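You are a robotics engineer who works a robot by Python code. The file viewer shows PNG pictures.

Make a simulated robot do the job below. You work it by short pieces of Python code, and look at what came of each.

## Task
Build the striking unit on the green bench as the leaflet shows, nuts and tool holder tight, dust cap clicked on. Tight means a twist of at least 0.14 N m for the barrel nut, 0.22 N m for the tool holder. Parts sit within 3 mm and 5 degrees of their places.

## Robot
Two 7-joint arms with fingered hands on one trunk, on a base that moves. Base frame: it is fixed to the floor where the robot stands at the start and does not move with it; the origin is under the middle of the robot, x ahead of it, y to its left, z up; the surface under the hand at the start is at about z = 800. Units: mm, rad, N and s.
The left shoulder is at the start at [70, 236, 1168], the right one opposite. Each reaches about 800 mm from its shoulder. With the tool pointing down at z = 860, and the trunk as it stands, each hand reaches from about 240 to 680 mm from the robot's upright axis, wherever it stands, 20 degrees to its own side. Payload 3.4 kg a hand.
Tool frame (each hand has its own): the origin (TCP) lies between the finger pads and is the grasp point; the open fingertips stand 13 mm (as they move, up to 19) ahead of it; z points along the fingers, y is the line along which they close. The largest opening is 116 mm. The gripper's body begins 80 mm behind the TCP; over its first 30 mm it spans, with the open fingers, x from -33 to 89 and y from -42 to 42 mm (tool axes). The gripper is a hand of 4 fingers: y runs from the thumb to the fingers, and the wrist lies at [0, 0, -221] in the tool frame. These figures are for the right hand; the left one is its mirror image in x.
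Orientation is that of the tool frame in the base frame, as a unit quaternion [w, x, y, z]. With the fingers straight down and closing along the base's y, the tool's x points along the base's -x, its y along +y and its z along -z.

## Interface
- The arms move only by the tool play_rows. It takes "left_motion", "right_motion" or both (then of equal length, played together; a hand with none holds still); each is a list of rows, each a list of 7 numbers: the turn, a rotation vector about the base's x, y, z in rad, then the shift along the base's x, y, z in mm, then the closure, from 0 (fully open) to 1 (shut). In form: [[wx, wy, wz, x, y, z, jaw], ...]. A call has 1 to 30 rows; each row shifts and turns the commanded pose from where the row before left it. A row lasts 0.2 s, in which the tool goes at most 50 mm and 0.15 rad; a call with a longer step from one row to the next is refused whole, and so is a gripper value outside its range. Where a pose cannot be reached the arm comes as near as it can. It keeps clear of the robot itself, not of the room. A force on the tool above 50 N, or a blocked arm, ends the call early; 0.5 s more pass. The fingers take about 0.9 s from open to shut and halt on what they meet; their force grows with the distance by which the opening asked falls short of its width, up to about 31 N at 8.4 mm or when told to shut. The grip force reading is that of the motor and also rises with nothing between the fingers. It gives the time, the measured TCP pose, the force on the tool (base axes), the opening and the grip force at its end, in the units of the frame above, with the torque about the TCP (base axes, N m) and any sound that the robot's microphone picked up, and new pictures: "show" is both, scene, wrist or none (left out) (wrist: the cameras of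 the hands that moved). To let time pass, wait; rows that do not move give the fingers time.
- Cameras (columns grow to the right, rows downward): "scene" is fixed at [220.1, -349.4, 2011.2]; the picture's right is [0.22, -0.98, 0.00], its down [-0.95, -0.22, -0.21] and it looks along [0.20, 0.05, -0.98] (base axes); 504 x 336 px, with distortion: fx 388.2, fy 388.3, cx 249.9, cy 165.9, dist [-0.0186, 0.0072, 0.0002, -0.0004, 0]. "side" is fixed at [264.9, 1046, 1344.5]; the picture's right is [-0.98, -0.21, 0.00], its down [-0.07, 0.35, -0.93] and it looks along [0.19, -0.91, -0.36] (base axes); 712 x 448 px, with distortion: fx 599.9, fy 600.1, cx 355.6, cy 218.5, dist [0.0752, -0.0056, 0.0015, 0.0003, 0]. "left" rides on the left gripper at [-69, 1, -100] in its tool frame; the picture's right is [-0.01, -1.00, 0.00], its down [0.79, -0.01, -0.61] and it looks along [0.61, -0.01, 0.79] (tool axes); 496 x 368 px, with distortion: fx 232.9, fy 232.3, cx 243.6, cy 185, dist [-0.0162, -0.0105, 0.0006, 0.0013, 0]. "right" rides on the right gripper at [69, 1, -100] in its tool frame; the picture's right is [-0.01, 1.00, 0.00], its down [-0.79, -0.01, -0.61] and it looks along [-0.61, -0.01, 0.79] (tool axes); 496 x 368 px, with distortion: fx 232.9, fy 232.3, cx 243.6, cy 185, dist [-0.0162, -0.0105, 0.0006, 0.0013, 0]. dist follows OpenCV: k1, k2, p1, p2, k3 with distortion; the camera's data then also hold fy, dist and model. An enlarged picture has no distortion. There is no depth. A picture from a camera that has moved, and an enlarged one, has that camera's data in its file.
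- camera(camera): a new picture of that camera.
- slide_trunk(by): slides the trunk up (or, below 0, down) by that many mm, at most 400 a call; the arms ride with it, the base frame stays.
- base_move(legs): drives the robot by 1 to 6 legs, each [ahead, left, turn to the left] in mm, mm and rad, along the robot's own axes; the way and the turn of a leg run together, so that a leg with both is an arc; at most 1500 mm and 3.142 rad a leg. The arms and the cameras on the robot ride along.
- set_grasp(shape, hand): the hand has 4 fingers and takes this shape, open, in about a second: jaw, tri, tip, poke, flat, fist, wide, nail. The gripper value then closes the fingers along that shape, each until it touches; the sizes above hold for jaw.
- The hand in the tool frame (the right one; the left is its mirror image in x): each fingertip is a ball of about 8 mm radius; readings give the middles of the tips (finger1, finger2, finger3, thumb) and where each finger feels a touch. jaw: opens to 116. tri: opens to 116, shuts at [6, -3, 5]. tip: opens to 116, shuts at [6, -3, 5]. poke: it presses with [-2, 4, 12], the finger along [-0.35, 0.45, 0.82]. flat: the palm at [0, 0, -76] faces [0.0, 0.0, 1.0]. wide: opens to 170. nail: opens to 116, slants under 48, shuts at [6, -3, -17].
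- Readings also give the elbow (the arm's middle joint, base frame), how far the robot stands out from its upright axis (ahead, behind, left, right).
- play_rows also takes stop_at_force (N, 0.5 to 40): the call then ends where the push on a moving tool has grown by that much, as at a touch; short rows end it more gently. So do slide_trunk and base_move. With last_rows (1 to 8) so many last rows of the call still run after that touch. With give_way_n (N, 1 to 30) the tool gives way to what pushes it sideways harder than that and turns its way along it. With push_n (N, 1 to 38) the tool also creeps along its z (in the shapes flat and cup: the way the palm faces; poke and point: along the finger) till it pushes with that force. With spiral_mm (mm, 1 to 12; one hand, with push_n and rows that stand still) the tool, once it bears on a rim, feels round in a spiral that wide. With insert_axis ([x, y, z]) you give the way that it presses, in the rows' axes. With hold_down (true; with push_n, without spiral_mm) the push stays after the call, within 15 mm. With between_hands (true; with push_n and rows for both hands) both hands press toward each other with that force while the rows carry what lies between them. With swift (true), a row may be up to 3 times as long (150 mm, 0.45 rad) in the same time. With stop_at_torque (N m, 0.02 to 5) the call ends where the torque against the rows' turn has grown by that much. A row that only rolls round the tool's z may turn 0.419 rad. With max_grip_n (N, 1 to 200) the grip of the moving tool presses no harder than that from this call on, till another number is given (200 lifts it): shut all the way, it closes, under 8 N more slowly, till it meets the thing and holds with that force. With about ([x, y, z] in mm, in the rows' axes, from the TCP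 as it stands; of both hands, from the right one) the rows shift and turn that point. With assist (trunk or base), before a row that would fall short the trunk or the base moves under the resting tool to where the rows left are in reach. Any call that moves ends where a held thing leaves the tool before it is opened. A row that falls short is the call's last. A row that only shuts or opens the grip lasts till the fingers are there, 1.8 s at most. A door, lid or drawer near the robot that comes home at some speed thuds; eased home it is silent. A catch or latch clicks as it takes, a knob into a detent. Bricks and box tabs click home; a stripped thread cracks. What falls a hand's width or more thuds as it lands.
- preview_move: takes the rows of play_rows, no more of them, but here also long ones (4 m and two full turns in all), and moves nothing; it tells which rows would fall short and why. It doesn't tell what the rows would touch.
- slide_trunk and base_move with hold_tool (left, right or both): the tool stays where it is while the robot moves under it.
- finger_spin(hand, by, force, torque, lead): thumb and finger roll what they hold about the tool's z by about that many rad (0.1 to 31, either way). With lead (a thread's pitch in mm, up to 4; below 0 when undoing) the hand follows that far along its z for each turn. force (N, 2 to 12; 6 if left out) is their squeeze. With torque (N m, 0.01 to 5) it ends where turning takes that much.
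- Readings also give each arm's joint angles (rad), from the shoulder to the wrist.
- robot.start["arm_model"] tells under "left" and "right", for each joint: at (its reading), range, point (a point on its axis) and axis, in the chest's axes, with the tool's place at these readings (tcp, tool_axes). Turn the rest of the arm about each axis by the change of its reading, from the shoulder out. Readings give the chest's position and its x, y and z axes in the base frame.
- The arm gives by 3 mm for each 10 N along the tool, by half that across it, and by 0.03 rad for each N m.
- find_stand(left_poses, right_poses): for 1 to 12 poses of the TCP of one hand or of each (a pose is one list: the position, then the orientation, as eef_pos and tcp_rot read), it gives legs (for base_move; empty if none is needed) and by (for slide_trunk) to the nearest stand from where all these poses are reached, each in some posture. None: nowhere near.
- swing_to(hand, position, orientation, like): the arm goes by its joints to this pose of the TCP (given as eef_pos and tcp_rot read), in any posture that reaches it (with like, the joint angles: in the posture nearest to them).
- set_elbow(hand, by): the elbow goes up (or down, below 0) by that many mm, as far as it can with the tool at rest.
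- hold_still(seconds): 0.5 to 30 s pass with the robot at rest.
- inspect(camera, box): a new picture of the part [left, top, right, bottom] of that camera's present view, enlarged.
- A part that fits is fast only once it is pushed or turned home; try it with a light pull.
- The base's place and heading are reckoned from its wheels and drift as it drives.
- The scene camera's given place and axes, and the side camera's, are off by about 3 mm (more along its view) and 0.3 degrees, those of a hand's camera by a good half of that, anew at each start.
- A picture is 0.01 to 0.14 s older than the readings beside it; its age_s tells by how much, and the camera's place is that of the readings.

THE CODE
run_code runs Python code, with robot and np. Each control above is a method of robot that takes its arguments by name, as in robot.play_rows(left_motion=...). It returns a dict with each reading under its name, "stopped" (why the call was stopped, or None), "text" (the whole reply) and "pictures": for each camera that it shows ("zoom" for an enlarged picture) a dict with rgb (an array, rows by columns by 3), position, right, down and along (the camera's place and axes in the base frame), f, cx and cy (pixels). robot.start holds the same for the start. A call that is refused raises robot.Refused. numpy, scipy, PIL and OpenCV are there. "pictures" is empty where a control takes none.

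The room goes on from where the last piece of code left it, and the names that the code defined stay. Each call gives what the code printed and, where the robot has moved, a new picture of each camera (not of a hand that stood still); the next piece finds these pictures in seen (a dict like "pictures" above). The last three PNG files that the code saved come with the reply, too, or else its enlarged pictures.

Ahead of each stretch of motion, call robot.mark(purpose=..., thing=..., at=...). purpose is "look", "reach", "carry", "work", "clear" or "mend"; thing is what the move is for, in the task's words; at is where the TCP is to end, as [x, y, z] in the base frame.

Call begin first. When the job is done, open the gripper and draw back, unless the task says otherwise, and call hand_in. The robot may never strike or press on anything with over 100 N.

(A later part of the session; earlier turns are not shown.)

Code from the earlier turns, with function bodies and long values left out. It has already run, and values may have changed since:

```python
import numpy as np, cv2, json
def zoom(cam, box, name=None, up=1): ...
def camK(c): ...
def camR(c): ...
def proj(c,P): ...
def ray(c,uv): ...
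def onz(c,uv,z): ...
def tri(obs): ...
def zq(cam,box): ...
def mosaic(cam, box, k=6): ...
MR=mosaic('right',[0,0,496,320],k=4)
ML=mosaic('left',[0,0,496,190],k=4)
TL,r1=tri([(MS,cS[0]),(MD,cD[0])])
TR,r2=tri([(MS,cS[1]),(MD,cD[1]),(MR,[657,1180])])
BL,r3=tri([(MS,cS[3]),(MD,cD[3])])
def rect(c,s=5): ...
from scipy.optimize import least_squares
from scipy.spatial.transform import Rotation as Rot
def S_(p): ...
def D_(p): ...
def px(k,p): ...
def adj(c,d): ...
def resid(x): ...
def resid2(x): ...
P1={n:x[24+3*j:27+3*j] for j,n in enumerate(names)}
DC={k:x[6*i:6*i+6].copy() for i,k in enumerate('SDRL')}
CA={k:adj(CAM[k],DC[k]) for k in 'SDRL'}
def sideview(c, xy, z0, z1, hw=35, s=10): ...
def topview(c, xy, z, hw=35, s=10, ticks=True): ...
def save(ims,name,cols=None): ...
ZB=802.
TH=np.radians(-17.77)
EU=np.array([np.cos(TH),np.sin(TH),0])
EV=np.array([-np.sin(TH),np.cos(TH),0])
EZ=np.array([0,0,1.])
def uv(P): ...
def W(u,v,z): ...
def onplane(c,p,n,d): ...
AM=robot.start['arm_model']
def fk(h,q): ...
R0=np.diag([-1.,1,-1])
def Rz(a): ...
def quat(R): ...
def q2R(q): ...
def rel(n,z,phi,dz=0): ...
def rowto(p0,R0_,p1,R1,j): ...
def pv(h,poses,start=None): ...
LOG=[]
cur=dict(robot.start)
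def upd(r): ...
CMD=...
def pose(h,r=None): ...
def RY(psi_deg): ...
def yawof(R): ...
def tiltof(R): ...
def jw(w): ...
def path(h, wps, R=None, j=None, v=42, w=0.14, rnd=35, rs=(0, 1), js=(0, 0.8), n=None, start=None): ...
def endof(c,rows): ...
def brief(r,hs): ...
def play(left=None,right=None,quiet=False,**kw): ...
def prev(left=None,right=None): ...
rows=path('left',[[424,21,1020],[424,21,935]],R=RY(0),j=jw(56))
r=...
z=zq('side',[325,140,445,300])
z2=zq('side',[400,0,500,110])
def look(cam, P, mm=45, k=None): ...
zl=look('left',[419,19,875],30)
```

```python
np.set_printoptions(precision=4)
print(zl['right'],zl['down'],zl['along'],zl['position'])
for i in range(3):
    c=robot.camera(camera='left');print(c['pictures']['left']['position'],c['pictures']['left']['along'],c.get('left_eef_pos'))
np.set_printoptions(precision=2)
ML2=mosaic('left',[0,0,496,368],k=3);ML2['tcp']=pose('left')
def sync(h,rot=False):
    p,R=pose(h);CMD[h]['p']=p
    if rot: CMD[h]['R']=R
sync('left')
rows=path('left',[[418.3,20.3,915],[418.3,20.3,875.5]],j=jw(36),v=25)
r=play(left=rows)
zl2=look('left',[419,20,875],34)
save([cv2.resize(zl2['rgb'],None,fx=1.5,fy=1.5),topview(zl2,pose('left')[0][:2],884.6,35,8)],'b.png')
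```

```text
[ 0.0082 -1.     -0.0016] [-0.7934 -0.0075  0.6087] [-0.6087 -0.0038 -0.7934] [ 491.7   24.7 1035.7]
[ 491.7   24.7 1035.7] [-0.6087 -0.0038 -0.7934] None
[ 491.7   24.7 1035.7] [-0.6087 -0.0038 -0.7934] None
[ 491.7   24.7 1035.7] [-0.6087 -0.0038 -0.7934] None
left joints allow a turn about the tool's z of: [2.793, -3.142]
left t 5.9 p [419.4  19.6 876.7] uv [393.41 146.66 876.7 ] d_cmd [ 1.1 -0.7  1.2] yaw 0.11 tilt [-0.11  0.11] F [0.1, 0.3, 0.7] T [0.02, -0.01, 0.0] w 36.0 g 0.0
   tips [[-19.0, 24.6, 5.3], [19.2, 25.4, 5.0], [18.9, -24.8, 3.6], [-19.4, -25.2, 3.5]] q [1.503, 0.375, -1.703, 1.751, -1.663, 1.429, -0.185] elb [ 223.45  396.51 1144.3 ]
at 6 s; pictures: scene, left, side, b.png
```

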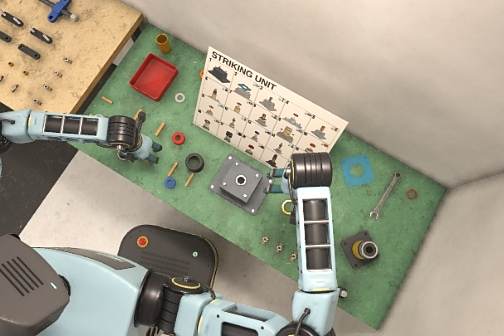

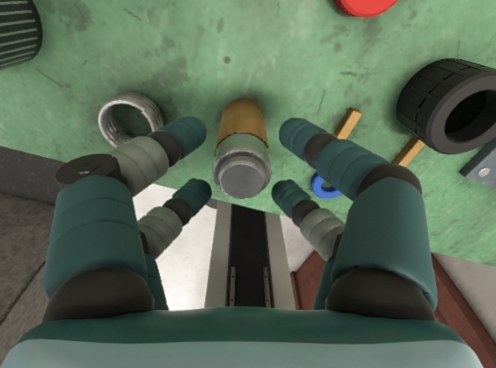

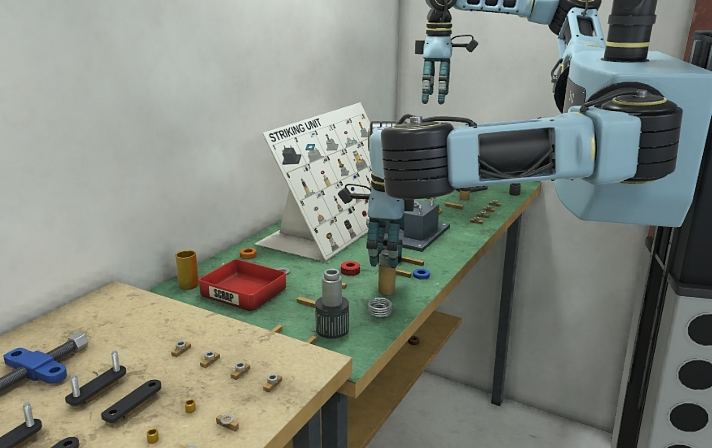

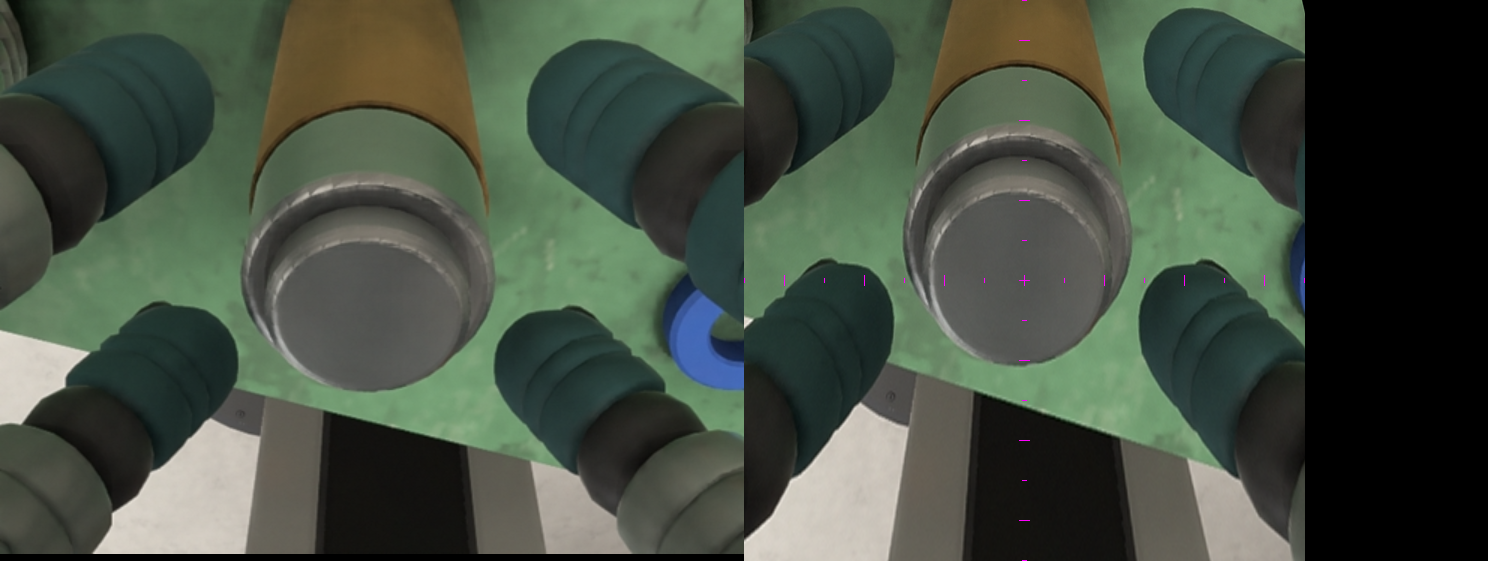

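```python
print(cur['left_eef_pos'])
def pj(c,P):
    X=(np.atleast_2d(P)-np.array(c['position']))@camR(c).T
    return np.stack([X[:,0]/X[:,2]*c['f']+c['cx'],X[:,1]/X[:,2]*c['f']+c['cy']],1),X[:,2]
def ortho(c,ub,vb,z,s=2,blur=0):
    us=np.arange(ub[0],ub[1],1/s);vs=np.arange(vb[0],vb[1],1/s)
    U,V=np.meshgrid(us,vs,indexing='ij')
    P=U[...,None]*EU+V[...,None]*EV+z*EZ
    p,d=pj(c,P.reshape(-1,3));p[d<10]=-1e4
    src=c['rgb'] if not blur else cv2.GaussianBlur(c['rgb'],(0,0),blur)
    im=cv2.remap(src,p[:,0].reshape(U.shape).astype(np.float32),p[:,1].reshape(U.shape).astype(np.float32),cv2.INTER_LINEAR)
    f=im.astype(np.float32)+1
    g=(f[...,1]/f[...,0]>1.17)&(f[...,1]/f[...,2]>1.17)&(f[...,1]/f[...,0]<2.1)&(f[...,1]>50)
    g=cv2.erode(g.astype(np.uint8),np.ones((7,7),np.uint8))
    L=np.log(f[...,1]);w=g.astype(np.float32)
    hp=cv2.GaussianBlur(L*w,(0,0),1.0)/(cv2.GaussianBlur(w,(0,0),1.0)+1e-6)-cv2.GaussianBlur(L*w,(0,0),5)/(cv2.GaussianBlur(w,(0,0),5)+1e-6)
    return hp*w,g,im
UB,VB=(305,795),(-710,420)
def match(ca,cb,za=ZB,zb=None,sr=14,ps=18,step=30,Oa=None,thr=0.7):
    zb=za if zb is None else zb
    A,ga,_=Oa or ortho(ca,UB,VB,za);B,gb,_=ortho(cb,UB,VB,zb);out=[]
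    m=ps+sr
    for i in range(m,A.shape[0]-m,step):
        for j in range(m,A.shape[1]-m,step):
            if gb[i-ps:i+ps+1,j-ps:j+ps+1].mean()<0.97 or ga[i-m:i+m+1,j-m:j+m+1].mean()<0.8: continue
            T=B[i-ps:i+ps+1,j-ps:j+ps+1]
            if T.std()<0.006: continue
            Cc=cv2.matchTemplate(A[i-m:i+m+1,j-m:j+m+1],T,cv2.TM_CCOEFF_NORMED)
            a,b=np.unravel_index(Cc.argmax(),Cc.shape)
            if Cc[a,b]<thr or min(a,b)==0 or max(a,b)==2*sr: continue
            da=0.5*(Cc[a-1,b]-Cc[a+1,b])/(Cc[a-1,b]-2*Cc[a,b]+Cc[a+1,b]);db=0.5*(Cc[a,b-1]-Cc[a,b+1])/(Cc[a,b-1]-2*Cc[a,b]+Cc[a,b+1])
            Pa=W(UB[0]+(i+a+da-sr)/2,VB[0]+(j+b+db-sr)/2,za);Pb=W(UB[0]+i/2,VB[0]+j/2,zb)
            out.append(np.r_[Pa,pj(cb,Pb)[0][0]])
    return np.array(out)
OS=ortho(CA['S'],UB,VB,ZB)
def pnp(c,M):
    f=lambda d:(pj(adj(c,d),M[:,:3])[0]-M[:,3:]).ravel()
    s=least_squares(f,np.zeros(6),loss='soft_l1',f_scale=0.5,x_scale=[1,1,1,.003,.003,.003])
    return s.x,np.median(np.abs(s.fun))
ML3=mosaic('left',[0,0,496,240],k=3);ML3['tcp']=pose('left');ML['tcp']=pose('left',robot.start);MR['tcp']=pose('right',robot.start)
for n,c in(('L1',ML),('L2',ML2),('L3',ML3),('R',MR)):
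    M=match(CA['S'],c,Oa=OS);d,e=pnp(c,M);M=match(CA['S'],adj(c,d),Oa=OS,sr=5);d,e=pnp(c,M);print(n,len(M),d[:3],np.degrees(d[3:]),e)
```

```text
[419.4, 19.6, 876.7]
L1 184 [-0.2  -0.22 -0.62] [-0.03  0.24  0.21] 0.11154625663908746
L2 70 [-0.14 -1.51 -0.68] [0.01 0.09 0.1 ] 0.10853980971964461
L3 32 [-0.52 -1.29  0.96] [-0.04  0.03  0.08] 0.16803766415625887
R 252 [ 0.5  -0.06  0.67] [ 0.14  0.14 -0.02] 0.10075618816000542
at 6 s; pictures: 198_zoom.png, 199_zoom.png, 200_zoom.png
```

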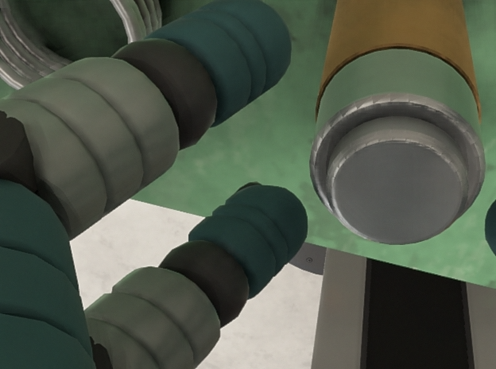

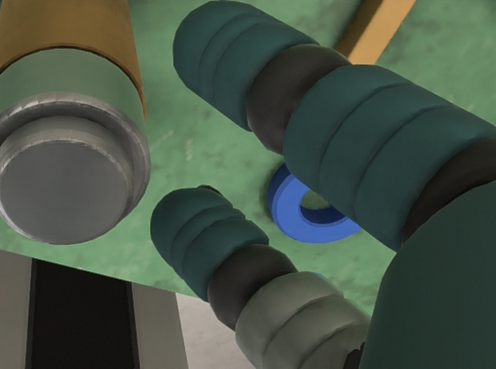

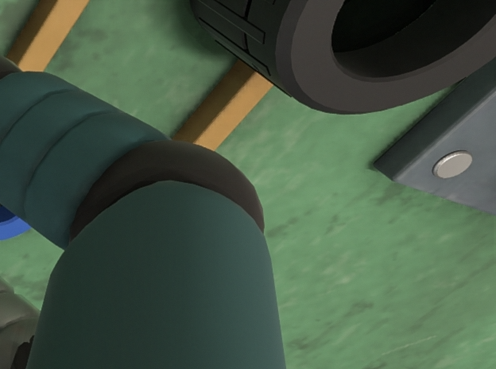

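```python
r=play(left=[[0,0,0,-0.5,0,-1.0,jw(20)],[0,0,0,0,0,0,1.0]],max_grip_n=14,quiet=True)
print(r['text'])
zl3=look('left',[419,20,875],34)
save([cv2.resize(zl3['rgb'],None,fx=1.5,fy=1.5)],'b.png')
```

```text
clock: 7.9
left_eef_pos: [419.6, 18.1, 877.4]
left_tcp_rot: [-0.001, -0.001, 1.0, 0.001]
left_wrist_force: [-0.4, 0.1, 0.0]
left_wrist_torque: [-0.01, 0.01, -0.01]
left_width: 4.1
left_grasp_force: 9.7
left_shape: tri
left_fingertips: [[-19.7, 5.5, 5.5], [18.9, 11.3, 4.1], [19.0, -14.0, 3.8], [-18.9, -6.9, 4.3]]
left_touch: [-, [14.5, 8.4, 4.6], [13.9, -10.0, 4.5], -]
left_joint angles: [1.501, 0.375, -1.705, 1.751, -1.665, 1.428, -0.185]
left_elbow: [335.5, 309.4, 1145.0]
right_eef_pos: [375.3, -425.8, 1110.8]
right_tcp_rot: [-0.001, 0.0, 1.0, 0.0]
right_wrist_force: [0.2, 0.4, 0.0]
right_wrist_torque: [-0.01, -0.04, -0.03]
right_width: 115.9
right_grasp_force: 0.0
right_shape: nail
right_fingertips: [[19.1, 65.6, 5.1], [-19.3, 65.7, 5.0], [-18.6, -65.5, 5.8], [18.3, -65.9, 5.2]]
right_joint angles: [0.183, 2.032, 0.038, 1.854, -1.068, 1.656, 1.841]
right_elbow: [76.1, -482.5, 1293.3]
left joints allow a turn about the tool's z of: [2.793, -3.142]
trunk travel left (down, up): [-675.0, 265.0]
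robot x, y, heading: [1.6, 3.3, 0.001]
stands out: [515.0, 263.0, 367.0, 553.0]
chest position: [2.4, -2.2, 1168.4]
chest axes: [[1.0, 0.0, -0.0024], [0.0, 1.0, 0.0013], [0.0024, -0.0013, 1.0]]
at 8 s; pictures: scene, left, side, b.png
```

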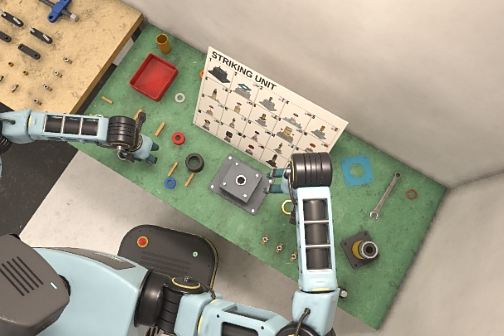

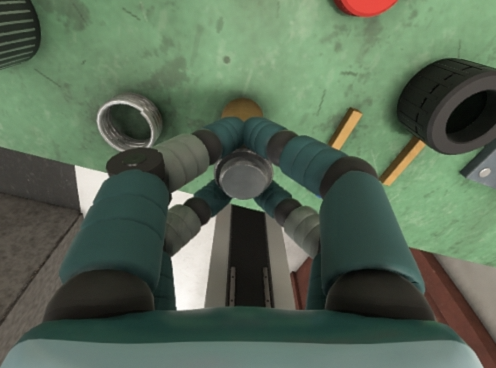

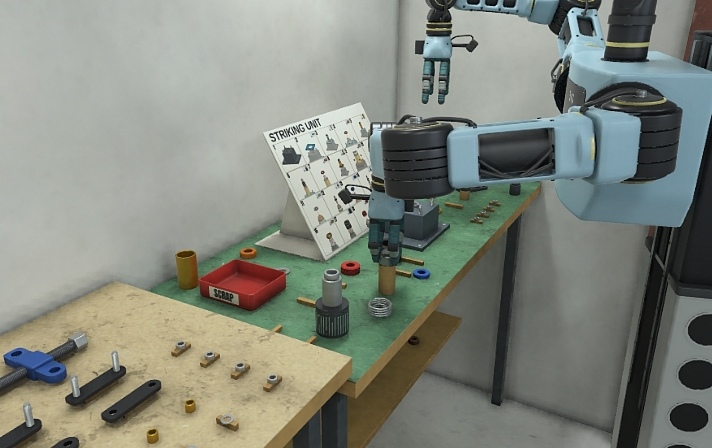

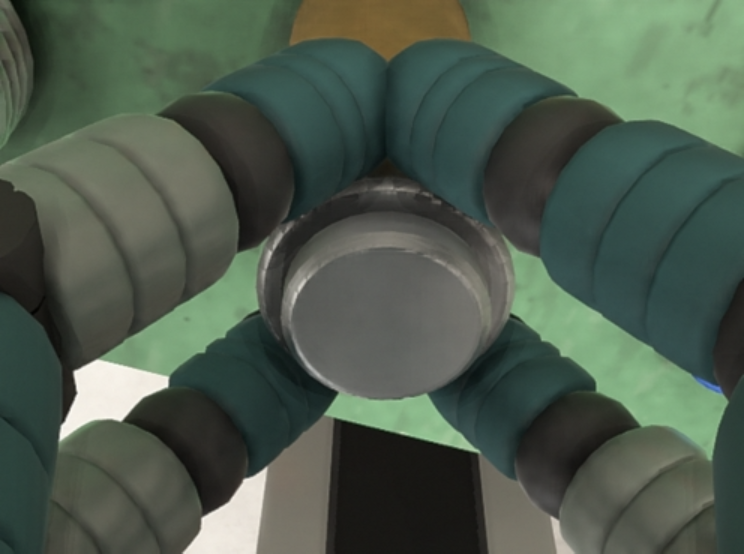

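```python
def brief(r,hs):
    if r.get('stopped'): print('STOPPED',r['stopped'])
    keys=set(k for k in robot.start)|{'left_touch','right_touch'}
    extra=[l for l in r['text'].split('\n') if l.split(':')[0] not in keys and 'joints allow' not in l]
    if extra: print('\n'.join(extra))
    for h in hs:
        p,R=pose(h,r)
        print(h,'t',r['clock'],'p',p,'d_cmd',p-CMD[h]['p'],'yaw %.2f'%yawof(R),'tilt',tiltof(R),'F',r[h+'_wrist_force'],'T',r[h+'_wrist_torque'],'w',r[h+'_width'],'g',r[h+'_grasp_force'])
        print('   tips',r[h+'_fingertips'],'touch',r.get(h+'_touch'),'q',r[h+'_joint angles'],'elb uv',uv(r[h+'_elbow']))
robot.mark(purpose='carry',thing='piston',at=[419,19,975])
r=play(left=[[0,0,0,0,0,4,1],[0,0,0,0,0,8,1],[0,0,0,0,0,8,1],[0,0,0,0,0,4,1]],max_grip_n=22)
zl3=look('left',pose('left')[0],34);zs=adj(look('side',[419,19,870],40),DC['D'])
save([cv2.resize(zl3['rgb'],None,fx=1.5,fy=1.5),sideview(zs,[419.3,19.2],840,920,35,8)],'b.png')
```

```text
left t 9.2 p [419.8  19.  900.4] d_cmd [ 2.  -1.3  1.9] yaw 0.11 tilt [-0.11  0.11] F [-0.8, 0.6, -0.4] T [0.02, -0.01, -0.01] w 4.9 g 22.1
   tips [[-19.0, 3.6, 5.2], [19.2, 9.0, 2.3], [18.4, -11.4, 3.5], [-19.0, -5.8, 3.5]] touch [[-15.9, 1.3, 4.3], [13.8, 7.5, 2.4], [15.1, -7.2, 3.6], None] q [1.536, 0.382, -1.67, 1.768, -1.627, 1.466, -0.182] elb uv [ 222.44  399.34 1155.3 ]
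at 9 s; pictures: scene, left, side, b.png
```

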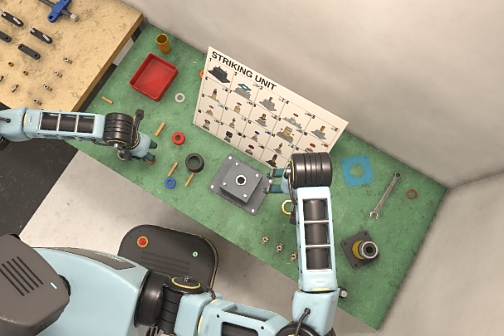

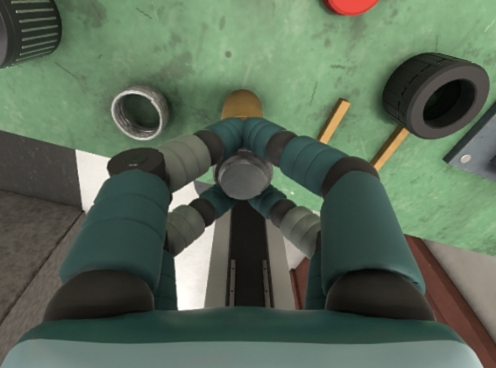

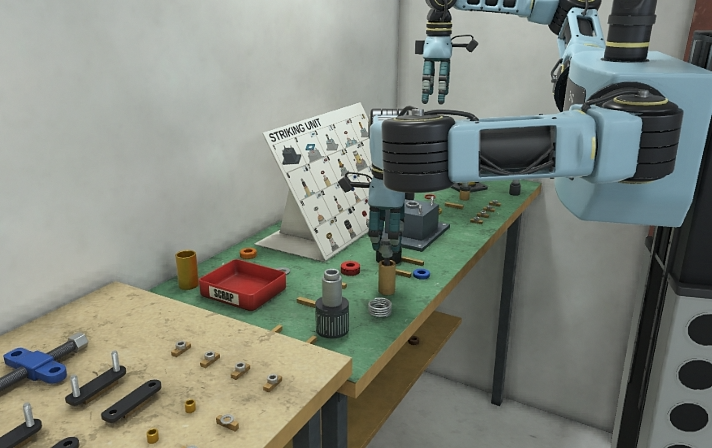

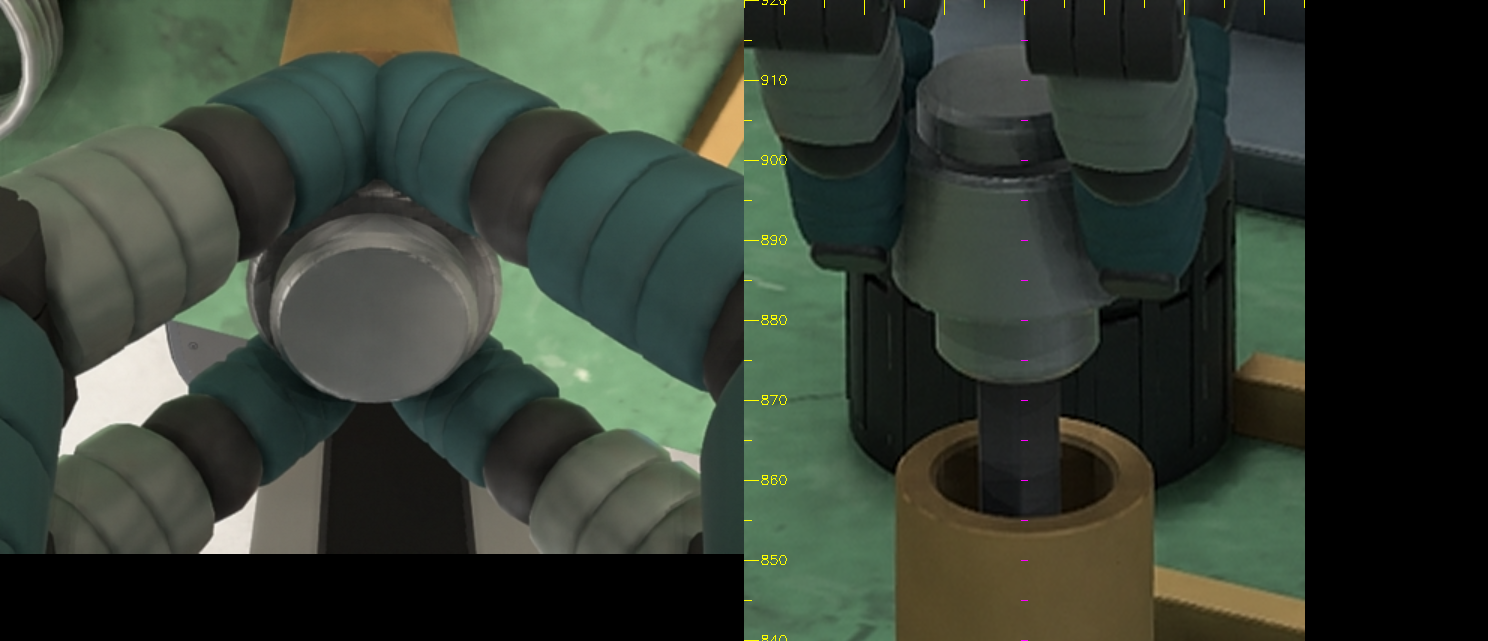

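```python
sync('left')
rows=path('left',[pose('left')[0]+[0,0,95]],v=22)
r=play(left=rows)
p=pose('left')[0]
zs=adj(look('side',p+[0,0,-30],50),DC['D']);zr=look('right',p+[0,0,-30],50) if False else None
zl3=look('left',p+[0,0,-20],50)
save([cv2.resize(zl3['rgb'],None,fx=1.5,fy=1.5),sideview(zs,p[:2],p[2]-80,p[2]+20,35,8)],'b.png')
```

```text
left t 10.9 p [418.5  18.4 995.5] d_cmd [-1.3 -0.6  0.1] yaw 0.11 tilt [-0.11  0.11] F [0.1, -0.4, -2.0] T [0.01, 0.02, -0.03] w 4.9 g 21.9
   tips [[-19.0, 3.6, 5.2], [18.8, 9.3, 2.5], [18.4, -11.4, 3.5], [-19.0, -5.8, 3.5]] touch [[-16.0, 0.6, 4.7], [14.0, 6.3, 2.8], [14.7, -8.9, 2.8], None] q [1.677, 0.384, -1.531, 1.766, -1.459, 1.63, -0.183] elb uv [ 224.89  397.92 1195.4 ]
at 11 s; pictures: scene, left, side, b.png
```

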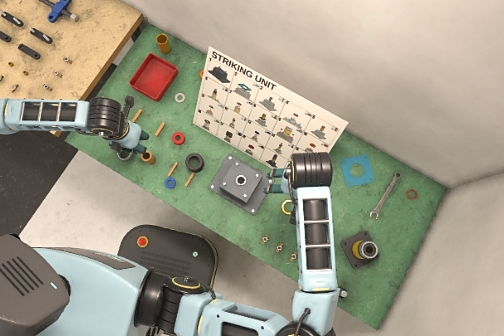

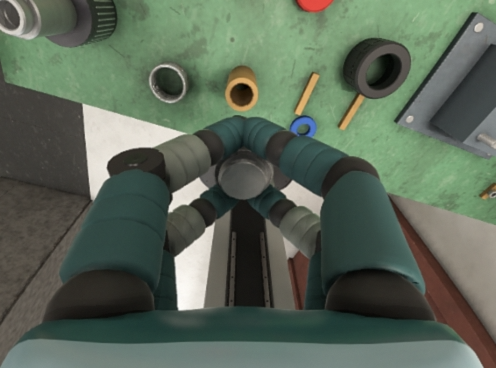

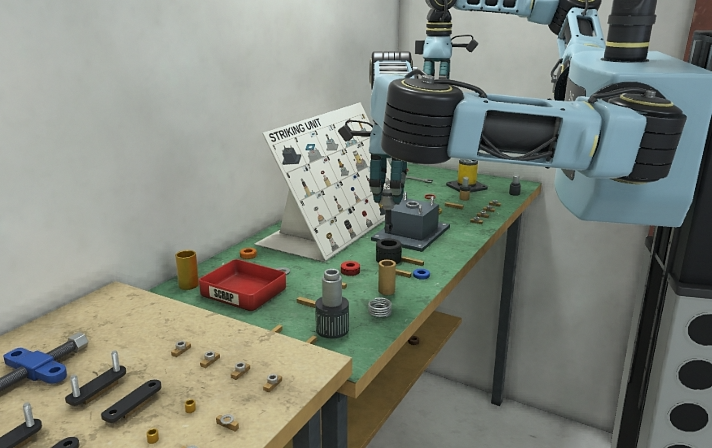

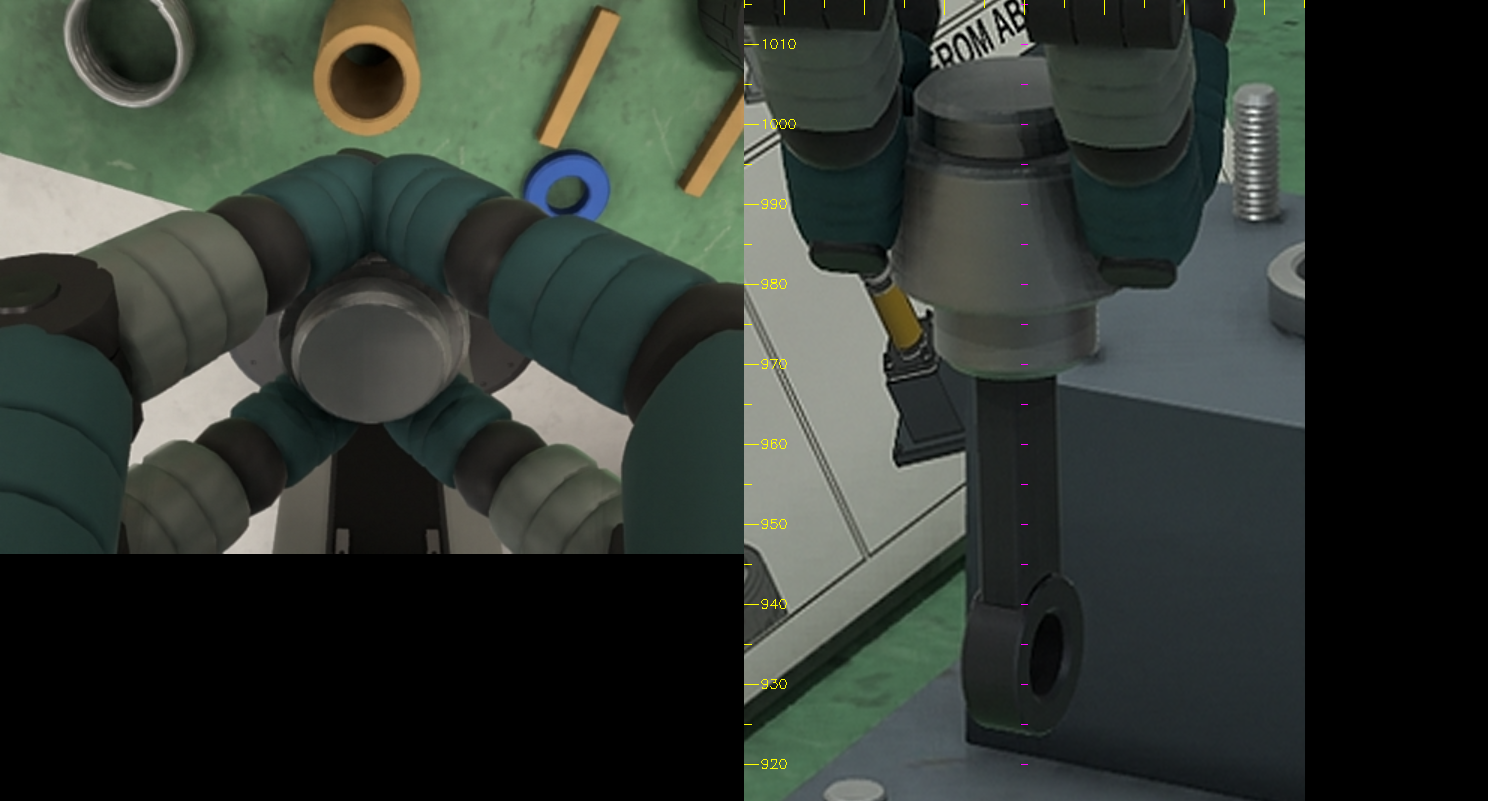

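```python
def chest(r=None):
    r=r or cur;return np.array(r['chest position'],float),np.array(r['chest axes'],float).T
def ik(h,P,R,q0,elb=None,ch=None,wq=2.0):
    cp,cR=ch or chest();Pc=cR.T@(np.array(P)-cp);Rc=cR.T@R;rg=np.array(AM[h]['range'])
    def f(q):
        p,Rq,pts,_=fk(h,q)
        e=list((p-Pc)*10)+list(Rot.from_matrix(Rq@Rc.T).as_rotvec()*3000)+list((q-q0)*wq)
        if elb is not None: e.append((cR@pts[3]+cp)[2]-elb)
        return np.array(e)
    s=least_squares(f,np.clip(q0,rg[:,0]+1e-3,rg[:,1]-1e-3),bounds=(rg[:,0],rg[:,1]))
    p,Rq,pts,_=fk(h,s.x)
    return s.x,np.linalg.norm(p-Pc),(cR@pts.T).T+cp
ST=(180,-112)
Pt=np.array([500+1.6,-320+3.3,1100]);Rt=RY(41)
qg=np.array([1.7,0.5,1.4,1.4,1.4,1.8,0.5])
qs=[]
for s3 in(1,-1):
  for s5 in (1,-1):
    for s6 in (1,-1):
      q,e,pts=ik('right',Pt,Rt,qg*[1,1,s3,1,s5,s6,1],elb=1230);print(q,round(e,1),pts[3]);qs.append(q)
q0=np.array(cur['right_joint angles'])
save(topview(CA['S'],P1['gasket'][:2],804,65,6),'b.png')
```

```text
[ 2.45 -0.4   2.37  1.47  0.74  1.39  0.2 ] 1.2 [ 251.91 -148.05 1354.55]
[ 1.92  0.96 -1.58  1.48  1.75 -1.86 -1.74] 0.0 [ 240.   -443.71 1229.86]
[ 1.92  0.96 -1.58  1.48 -1.39  1.86  1.4 ] 0.0 [ 239.99 -443.71 1229.87]
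[ 1.69 -0.4   1.24  1.33 -1.58 -2.01  3.  ] 40.4 [ 329.25 -154.61 1208.1 ]
[ 1.7  -0.4   1.26  1.24  1.56  2.01 -0.  ] 34.6 [ 328.68 -154.74 1211.93]
[ 1.92  0.96 -1.58  1.48  1.75 -1.86 -1.74] 0.0 [ 239.96 -443.71 1229.97]
[ 1.92  0.96 -1.58  1.48 -1.39  1.86  1.4 ] 0.0 [ 239.95 -443.71 1229.99]
[ 1.69 -0.4   1.24  1.33 -1.58 -2.01  3.  ] 40.4 [ 329.25 -154.61 1208.09]
at 11 s; pictures: b.png
```

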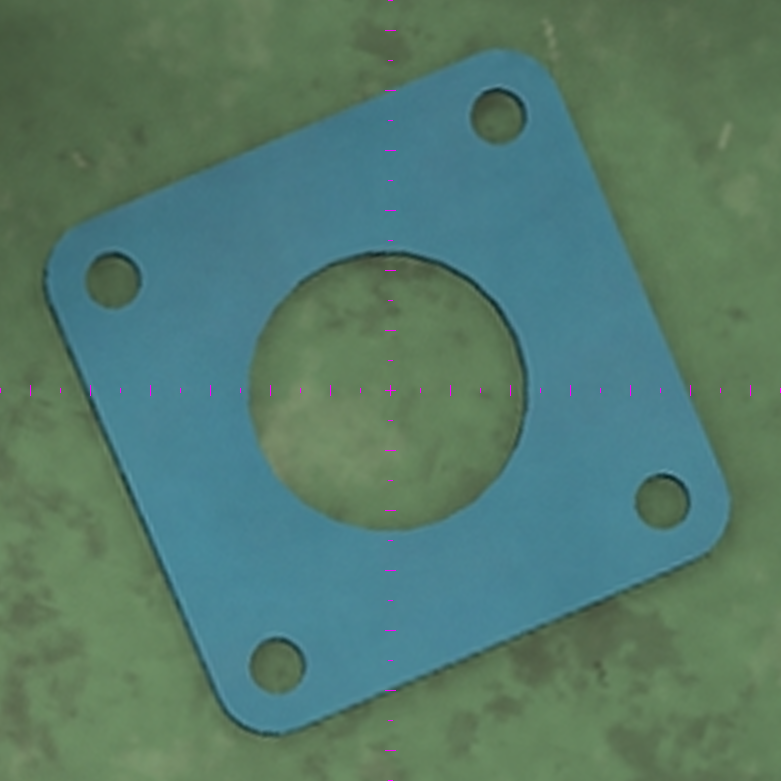

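```python
cp,cR=chest()
for elb in(1230,1180,1130):
    q1,e,pts=ik('right',Pt,Rt,qs[2],elb=elb);print(q1,e)
    for t in np.linspace(0,1,7):
        p,R,pts,_=fk('right',q0+(q1-q0)*t);print('  ',uv(cR@p+cp),'z-axis',(cR@R)[:,2],'elbow',uv(cR@pts[3]+cp))
```

```text
[ 1.92  0.96 -1.58  1.48 -1.39  1.86  1.4 ] 4.2011376169492955e-07
   [ 484.27 -290.93 1112.  ] z-axis [-0. -0. -1.] elbow [ 218.91 -435.04 1294.39]
   [ 489.56 -315.95 1089.25] z-axis [ 0.04  0.15 -0.99] elbow [ 212.85 -458.08 1243.4 ]
   [ 501.69 -305.49 1060.88] z-axis [ 0.05  0.28 -0.96] elbow [ 229.99 -461.98 1196.3 ]
   [ 519.85 -268.07 1042.68] z-axis [ 0.02  0.35 -0.94] elbow [ 264.81 -448.42 1166.12]
   [ 539.19 -219.16 1042.58] z-axis [-0.02  0.33 -0.94] elbow [ 306.9  -421.48 1161.36]
   [ 557.08 -175.16 1061.62] z-axis [-0.04  0.21 -0.98] elbow [ 343.74 -386.6  1184.12]
   [ 574.33 -148.5  1100.  ] z-axis [-0. -0. -1.] elbow [ 363.91 -349.31 1230.  ]
[ 1.64  0.93 -1.19  1.48 -1.56  2.01  1.42] 0.11799456231357386
   [ 484.27 -290.93 1112.  ] z-axis [-0. -0. -1.] elbow [ 218.91 -435.04 1294.39]
   [ 491.04 -317.47 1093.7 ] z-axis [ 0.04  0.12 -0.99] elbow [ 216.2  -456.84 1244.18]
   [ 503.18 -314.22 1068.69] z-axis [ 0.05  0.22 -0.98] elbow [ 233.09 -460.79 1196.89]
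   [ 521.25 -285.49 1050.52] z-axis [ 0.02  0.27 -0.96] elbow [ 265.79 -447.86 1162.83]
   [ 541.57 -240.98 1048.07] z-axis [-0.01  0.26 -0.96] elbow [ 306.82 -420.82 1149.45]
   [ 560.04 -192.1  1064.56] z-axis [-0.03  0.17 -0.98] elbow [ 346.67 -383.72 1159.95]
   [ 574.32 -148.51 1099.88] z-axis [ 0.  0. -1.] elbow [ 375.85 -341.07 1192.75]
[ 1.64  0.93 -1.19  1.48 -1.57  2.01  1.42] 0.5742475905924695
   [ 484.27 -290.93 1112.  ] z-axis [-0. -0. -1.] elbow [ 218.91 -435.04 1294.39]
   [ 491.05 -317.42 1093.72] z-axis [ 0.04  0.11 -0.99] elbow [ 216.24 -456.81 1244.24]
   [ 503.18 -314.25 1068.75] z-axis [ 0.05  0.21 -0.98] elbow [ 233.08 -460.79 1196.98]
   [ 521.23 -285.64 1050.56] z-axis [ 0.03  0.27 -0.96] elbow [ 265.68 -447.92 1162.86]
   [ 541.53 -241.23 1048.01] z-axis [-0.01  0.26 -0.96] elbow [ 306.62 -420.96 1149.3 ]
   [ 560.01 -192.31 1064.33] z-axis [-0.03  0.17 -0.98] elbow [ 346.48 -383.92 1159.51]
   [ 574.29 -148.51 1099.43] z-axis [ 0.  0. -1.] elbow [ 375.8  -341.29 1191.97]
at 11 s; pictures: none, as the robot has not moved
```

```python
robot.mark(purpose='reach',thing='gasket',at=[float(a) for a in Pt])
try:
    r=upd(robot.swing_to(hand='right',position=[float(a) for a in Pt],orientation=[float(a) for a in quat(Rt)],like=[1.92,0.96,-1.58,1.48,-1.39,1.86,1.4]))
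    CMD['right']=dict(p=Pt.astype(float),R=Rt,j=0.0);brief(r,['right'])
    robot.mark(purpose='carry',thing='piston',at=[345,215,1010])
    sync('left');rows=path('left',[[345,215,1010]],R=RY(17.8),v=38)
    if prev(left=rows): r=play(left=rows);print(r['stands out'])
except robot.Refused as e: print('refused',e)
```

```text
right t 14.7 p [ 501.1 -316.8 1099.6] d_cmd [-0.5 -0.1 -0.4] yaw 40.96 tilt [-0.08  0.21] F [0.2, -1.3, -0.6] T [0.0, -0.02, 0.04] w 115.9 g 0.1
   tips [[19.1, 65.6, 5.1], [-19.3, 65.7, 5.0], [-18.6, -65.5, 5.8], [18.3, -65.9, 5.2]] touch None q [1.986, 0.963, -1.662, 1.496, -1.349, 1.836, 1.405] elb uv [ 359.81 -353.03 1238.  ]
preview: ['every row is in reach']
left t 16.8 p [ 344.7  216.9 1010.1] d_cmd [-0.3  1.9  0.1] yaw 17.72 tilt [0.23 0.04] F [-0.1, 0.3, -0.8] T [0.0, -0.04, 0.03] w 4.8 g 22.2
   tips [[-19.0, 3.6, 5.2], [19.4, 8.3, 1.8], [18.4, -11.4, 3.5], [-19.0, -5.8, 3.5]] touch [[-16.2, 1.2, 4.4], [14.6, 5.4, 1.9], [15.0, -8.4, 2.4], None] q [1.719, 1.203, -1.48, 2.34, -1.377, 1.696, -0.11] elb uv [  38.4   518.46 1190.1 ]
[571.0, 263.0, 543.0, 509.0]
at 17 s; pictures: scene, right, left, side
```

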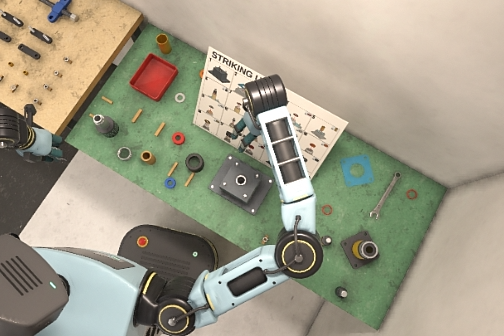

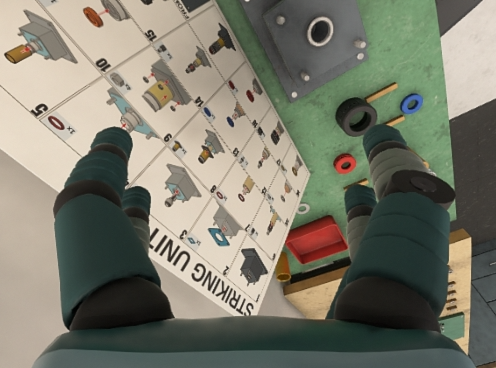

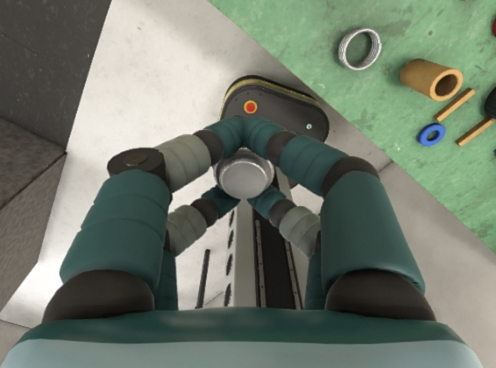

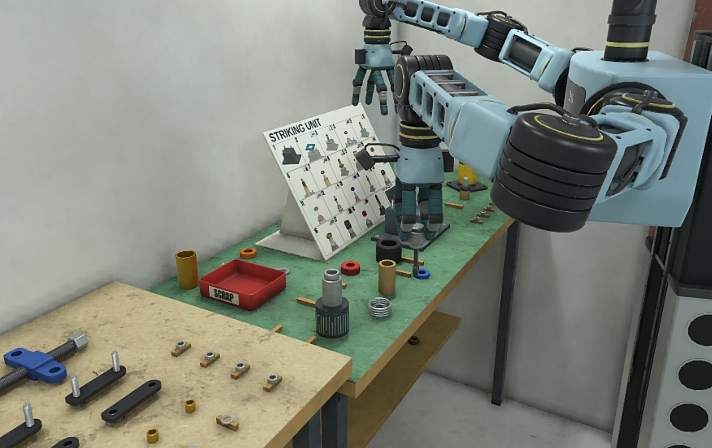

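```python
def leafpt(px_,py_): return TL+(TR-TL)*px_/2090+(BL-TL)*py_/1496
ims=[]
for (a,b) in[(1100,300),(640,650),(1440,320)]:
    z=look('right',leafpt(a,b),45)
    src=pj(z,[leafpt(a-220,b-180),leafpt(a+220,b-180),leafpt(a+220,b+180),leafpt(a-220,b+180)])[0].astype(np.float32)
    ims.append(cv2.warpPerspective(z['rgb'],cv2.getPerspectiveTransform(src,np.float32([[0,0],[660,0],[660,540],[0,540]])),(660,540),flags=cv2.INTER_CUBIC))
save(ims,'a.png')
MS2=adj(mosaic('scene',[70,90,400,310]),DC['S'])
P1['holder']=np.array([487,177,912.])
save([topview(MS2,P1[n][:2],P1[n][2],hw,240/hw) for n,hw in[('holder',40),('anvil',30),('striker',30),('oB',30),('cage',30),('n4',15),('n3',15),('n2',15)]],'b.png',4)
```

```text
at 17 s; pictures: a.png, b.png
```

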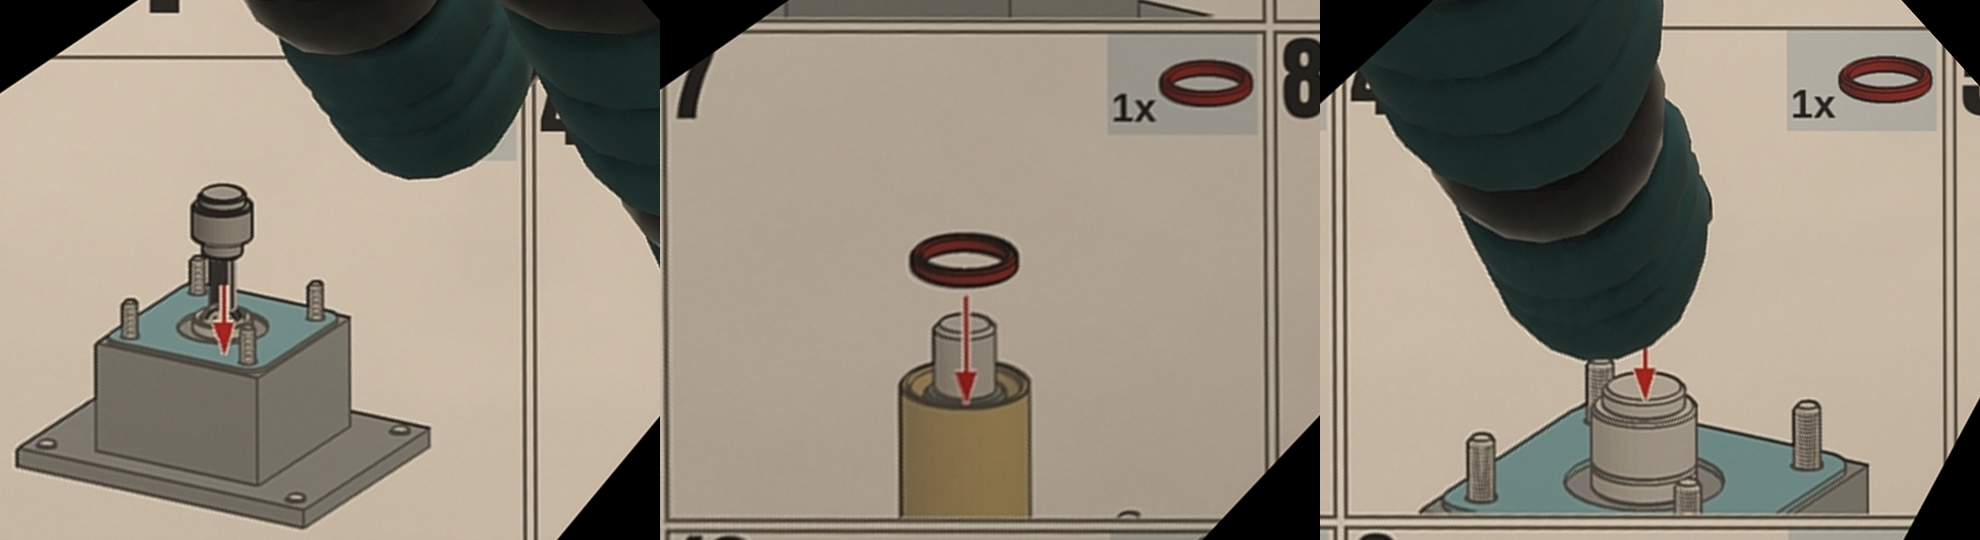

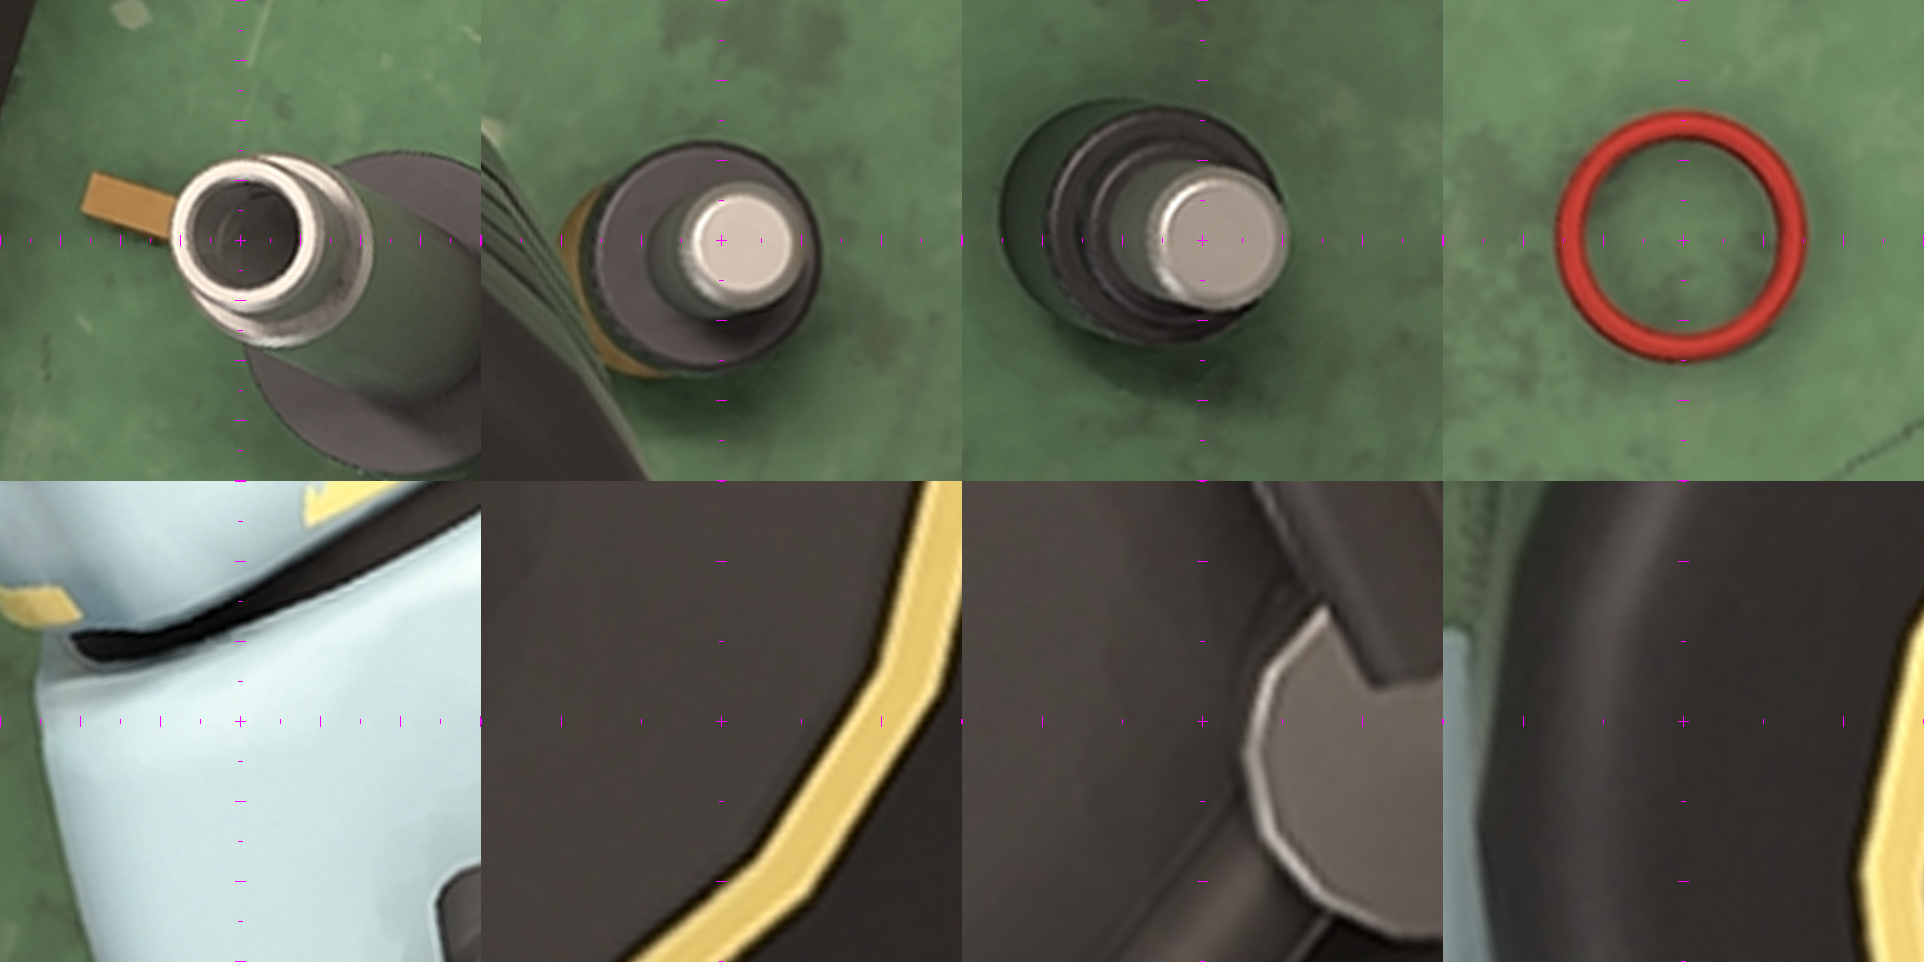

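```python
P1['holder']=np.array([487.7,176.3,912.]);P1['anvil']=np.array([294.5,-568.7,863.7]);P1['striker']=np.array([157.2,-641.3,856.6]);P1['gasket']=np.array([533.1,-629.3,804.])
O2=ortho(MS2,UB,VB,ZB)
w1,w2=OS[1].astype(np.float32),O2[1].astype(np.float32)
OSm=(((OS[0]*w1+O2[0]*w2)/np.maximum(w1+w2,1)).astype(np.float32),np.maximum(OS[1],O2[1]),None)
x0,y0,h0=cur['robot x, y, heading']
Dw=W(*ST,0)[:2]-[x0,y0];t=TH-h0
Dl=Rz(-h0)[:2,:2]@Dw
A=np.array([[np.sin(t),-(1-np.cos(t))],[1-np.cos(t),np.sin(t)]])/t
al=np.linalg.solve(A,Dl);print(W(*ST,0),al,t)
robot.mark(purpose='reach',thing='gasket',at=[float(a) for a in W(680,-432,1100)])
r=upd(robot.base_move(legs=[[float(al[0]),float(al[1]),float(t)]]))
for h in CMD: sync(h,True)
brief(r,['left','right']);print(r['robot x, y, heading'],r['stands out'],r['chest position'])
```

```text
[ 137.23 -161.59    0.  ] [ 160.04 -142.62] -0.3111450080793923
left t 19.4 p [ 530.9  -59.6 1010.5] d_cmd [0. 0. 0.] yaw -0.00 tilt [-0.11  0.  ] F [0.2, 0.2, -1.4] T [0.0, -0.02, -0.04] w 4.8 g 22.7
   tips [[-19.0, 3.6, 5.2], [19.4, 8.3, 1.8], [18.4, -11.4, 3.5], [-19.0, -5.8, 3.5]] touch [[-15.6, 0.7, 3.6], [13.3, 4.4, 2.1], [13.4, -7.6, 2.6], None] q [1.719, 1.203, -1.48, 2.339, -1.374, 1.695, -0.112] elb uv [ 373.06  365.81 1190.2 ]
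right t 19.4 p [ 520.1 -616.1 1100.6] d_cmd [0. 0. 0.] yaw 23.65 tilt [-0.14  0.09] F [1.2, -0.2, -0.6] T [0.0, 0.0, 0.01] w 115.9 g 0.0
   tips [[19.1, 65.6, 5.1], [-19.3, 65.7, 5.0], [-18.6, -65.5, 5.8], [18.3, -65.9, 5.2]] touch None q [1.984, 0.962, -1.663, 1.492, -1.349, 1.834, 1.403] elb uv [ 416.84 -559.48 1237.9 ]
[136.8, -165.9, -0.305] [572.0, 263.0, 543.0, 509.0] [139.8, -166.1, 1169.2]
at 19 s; pictures: scene, right, left, side
```

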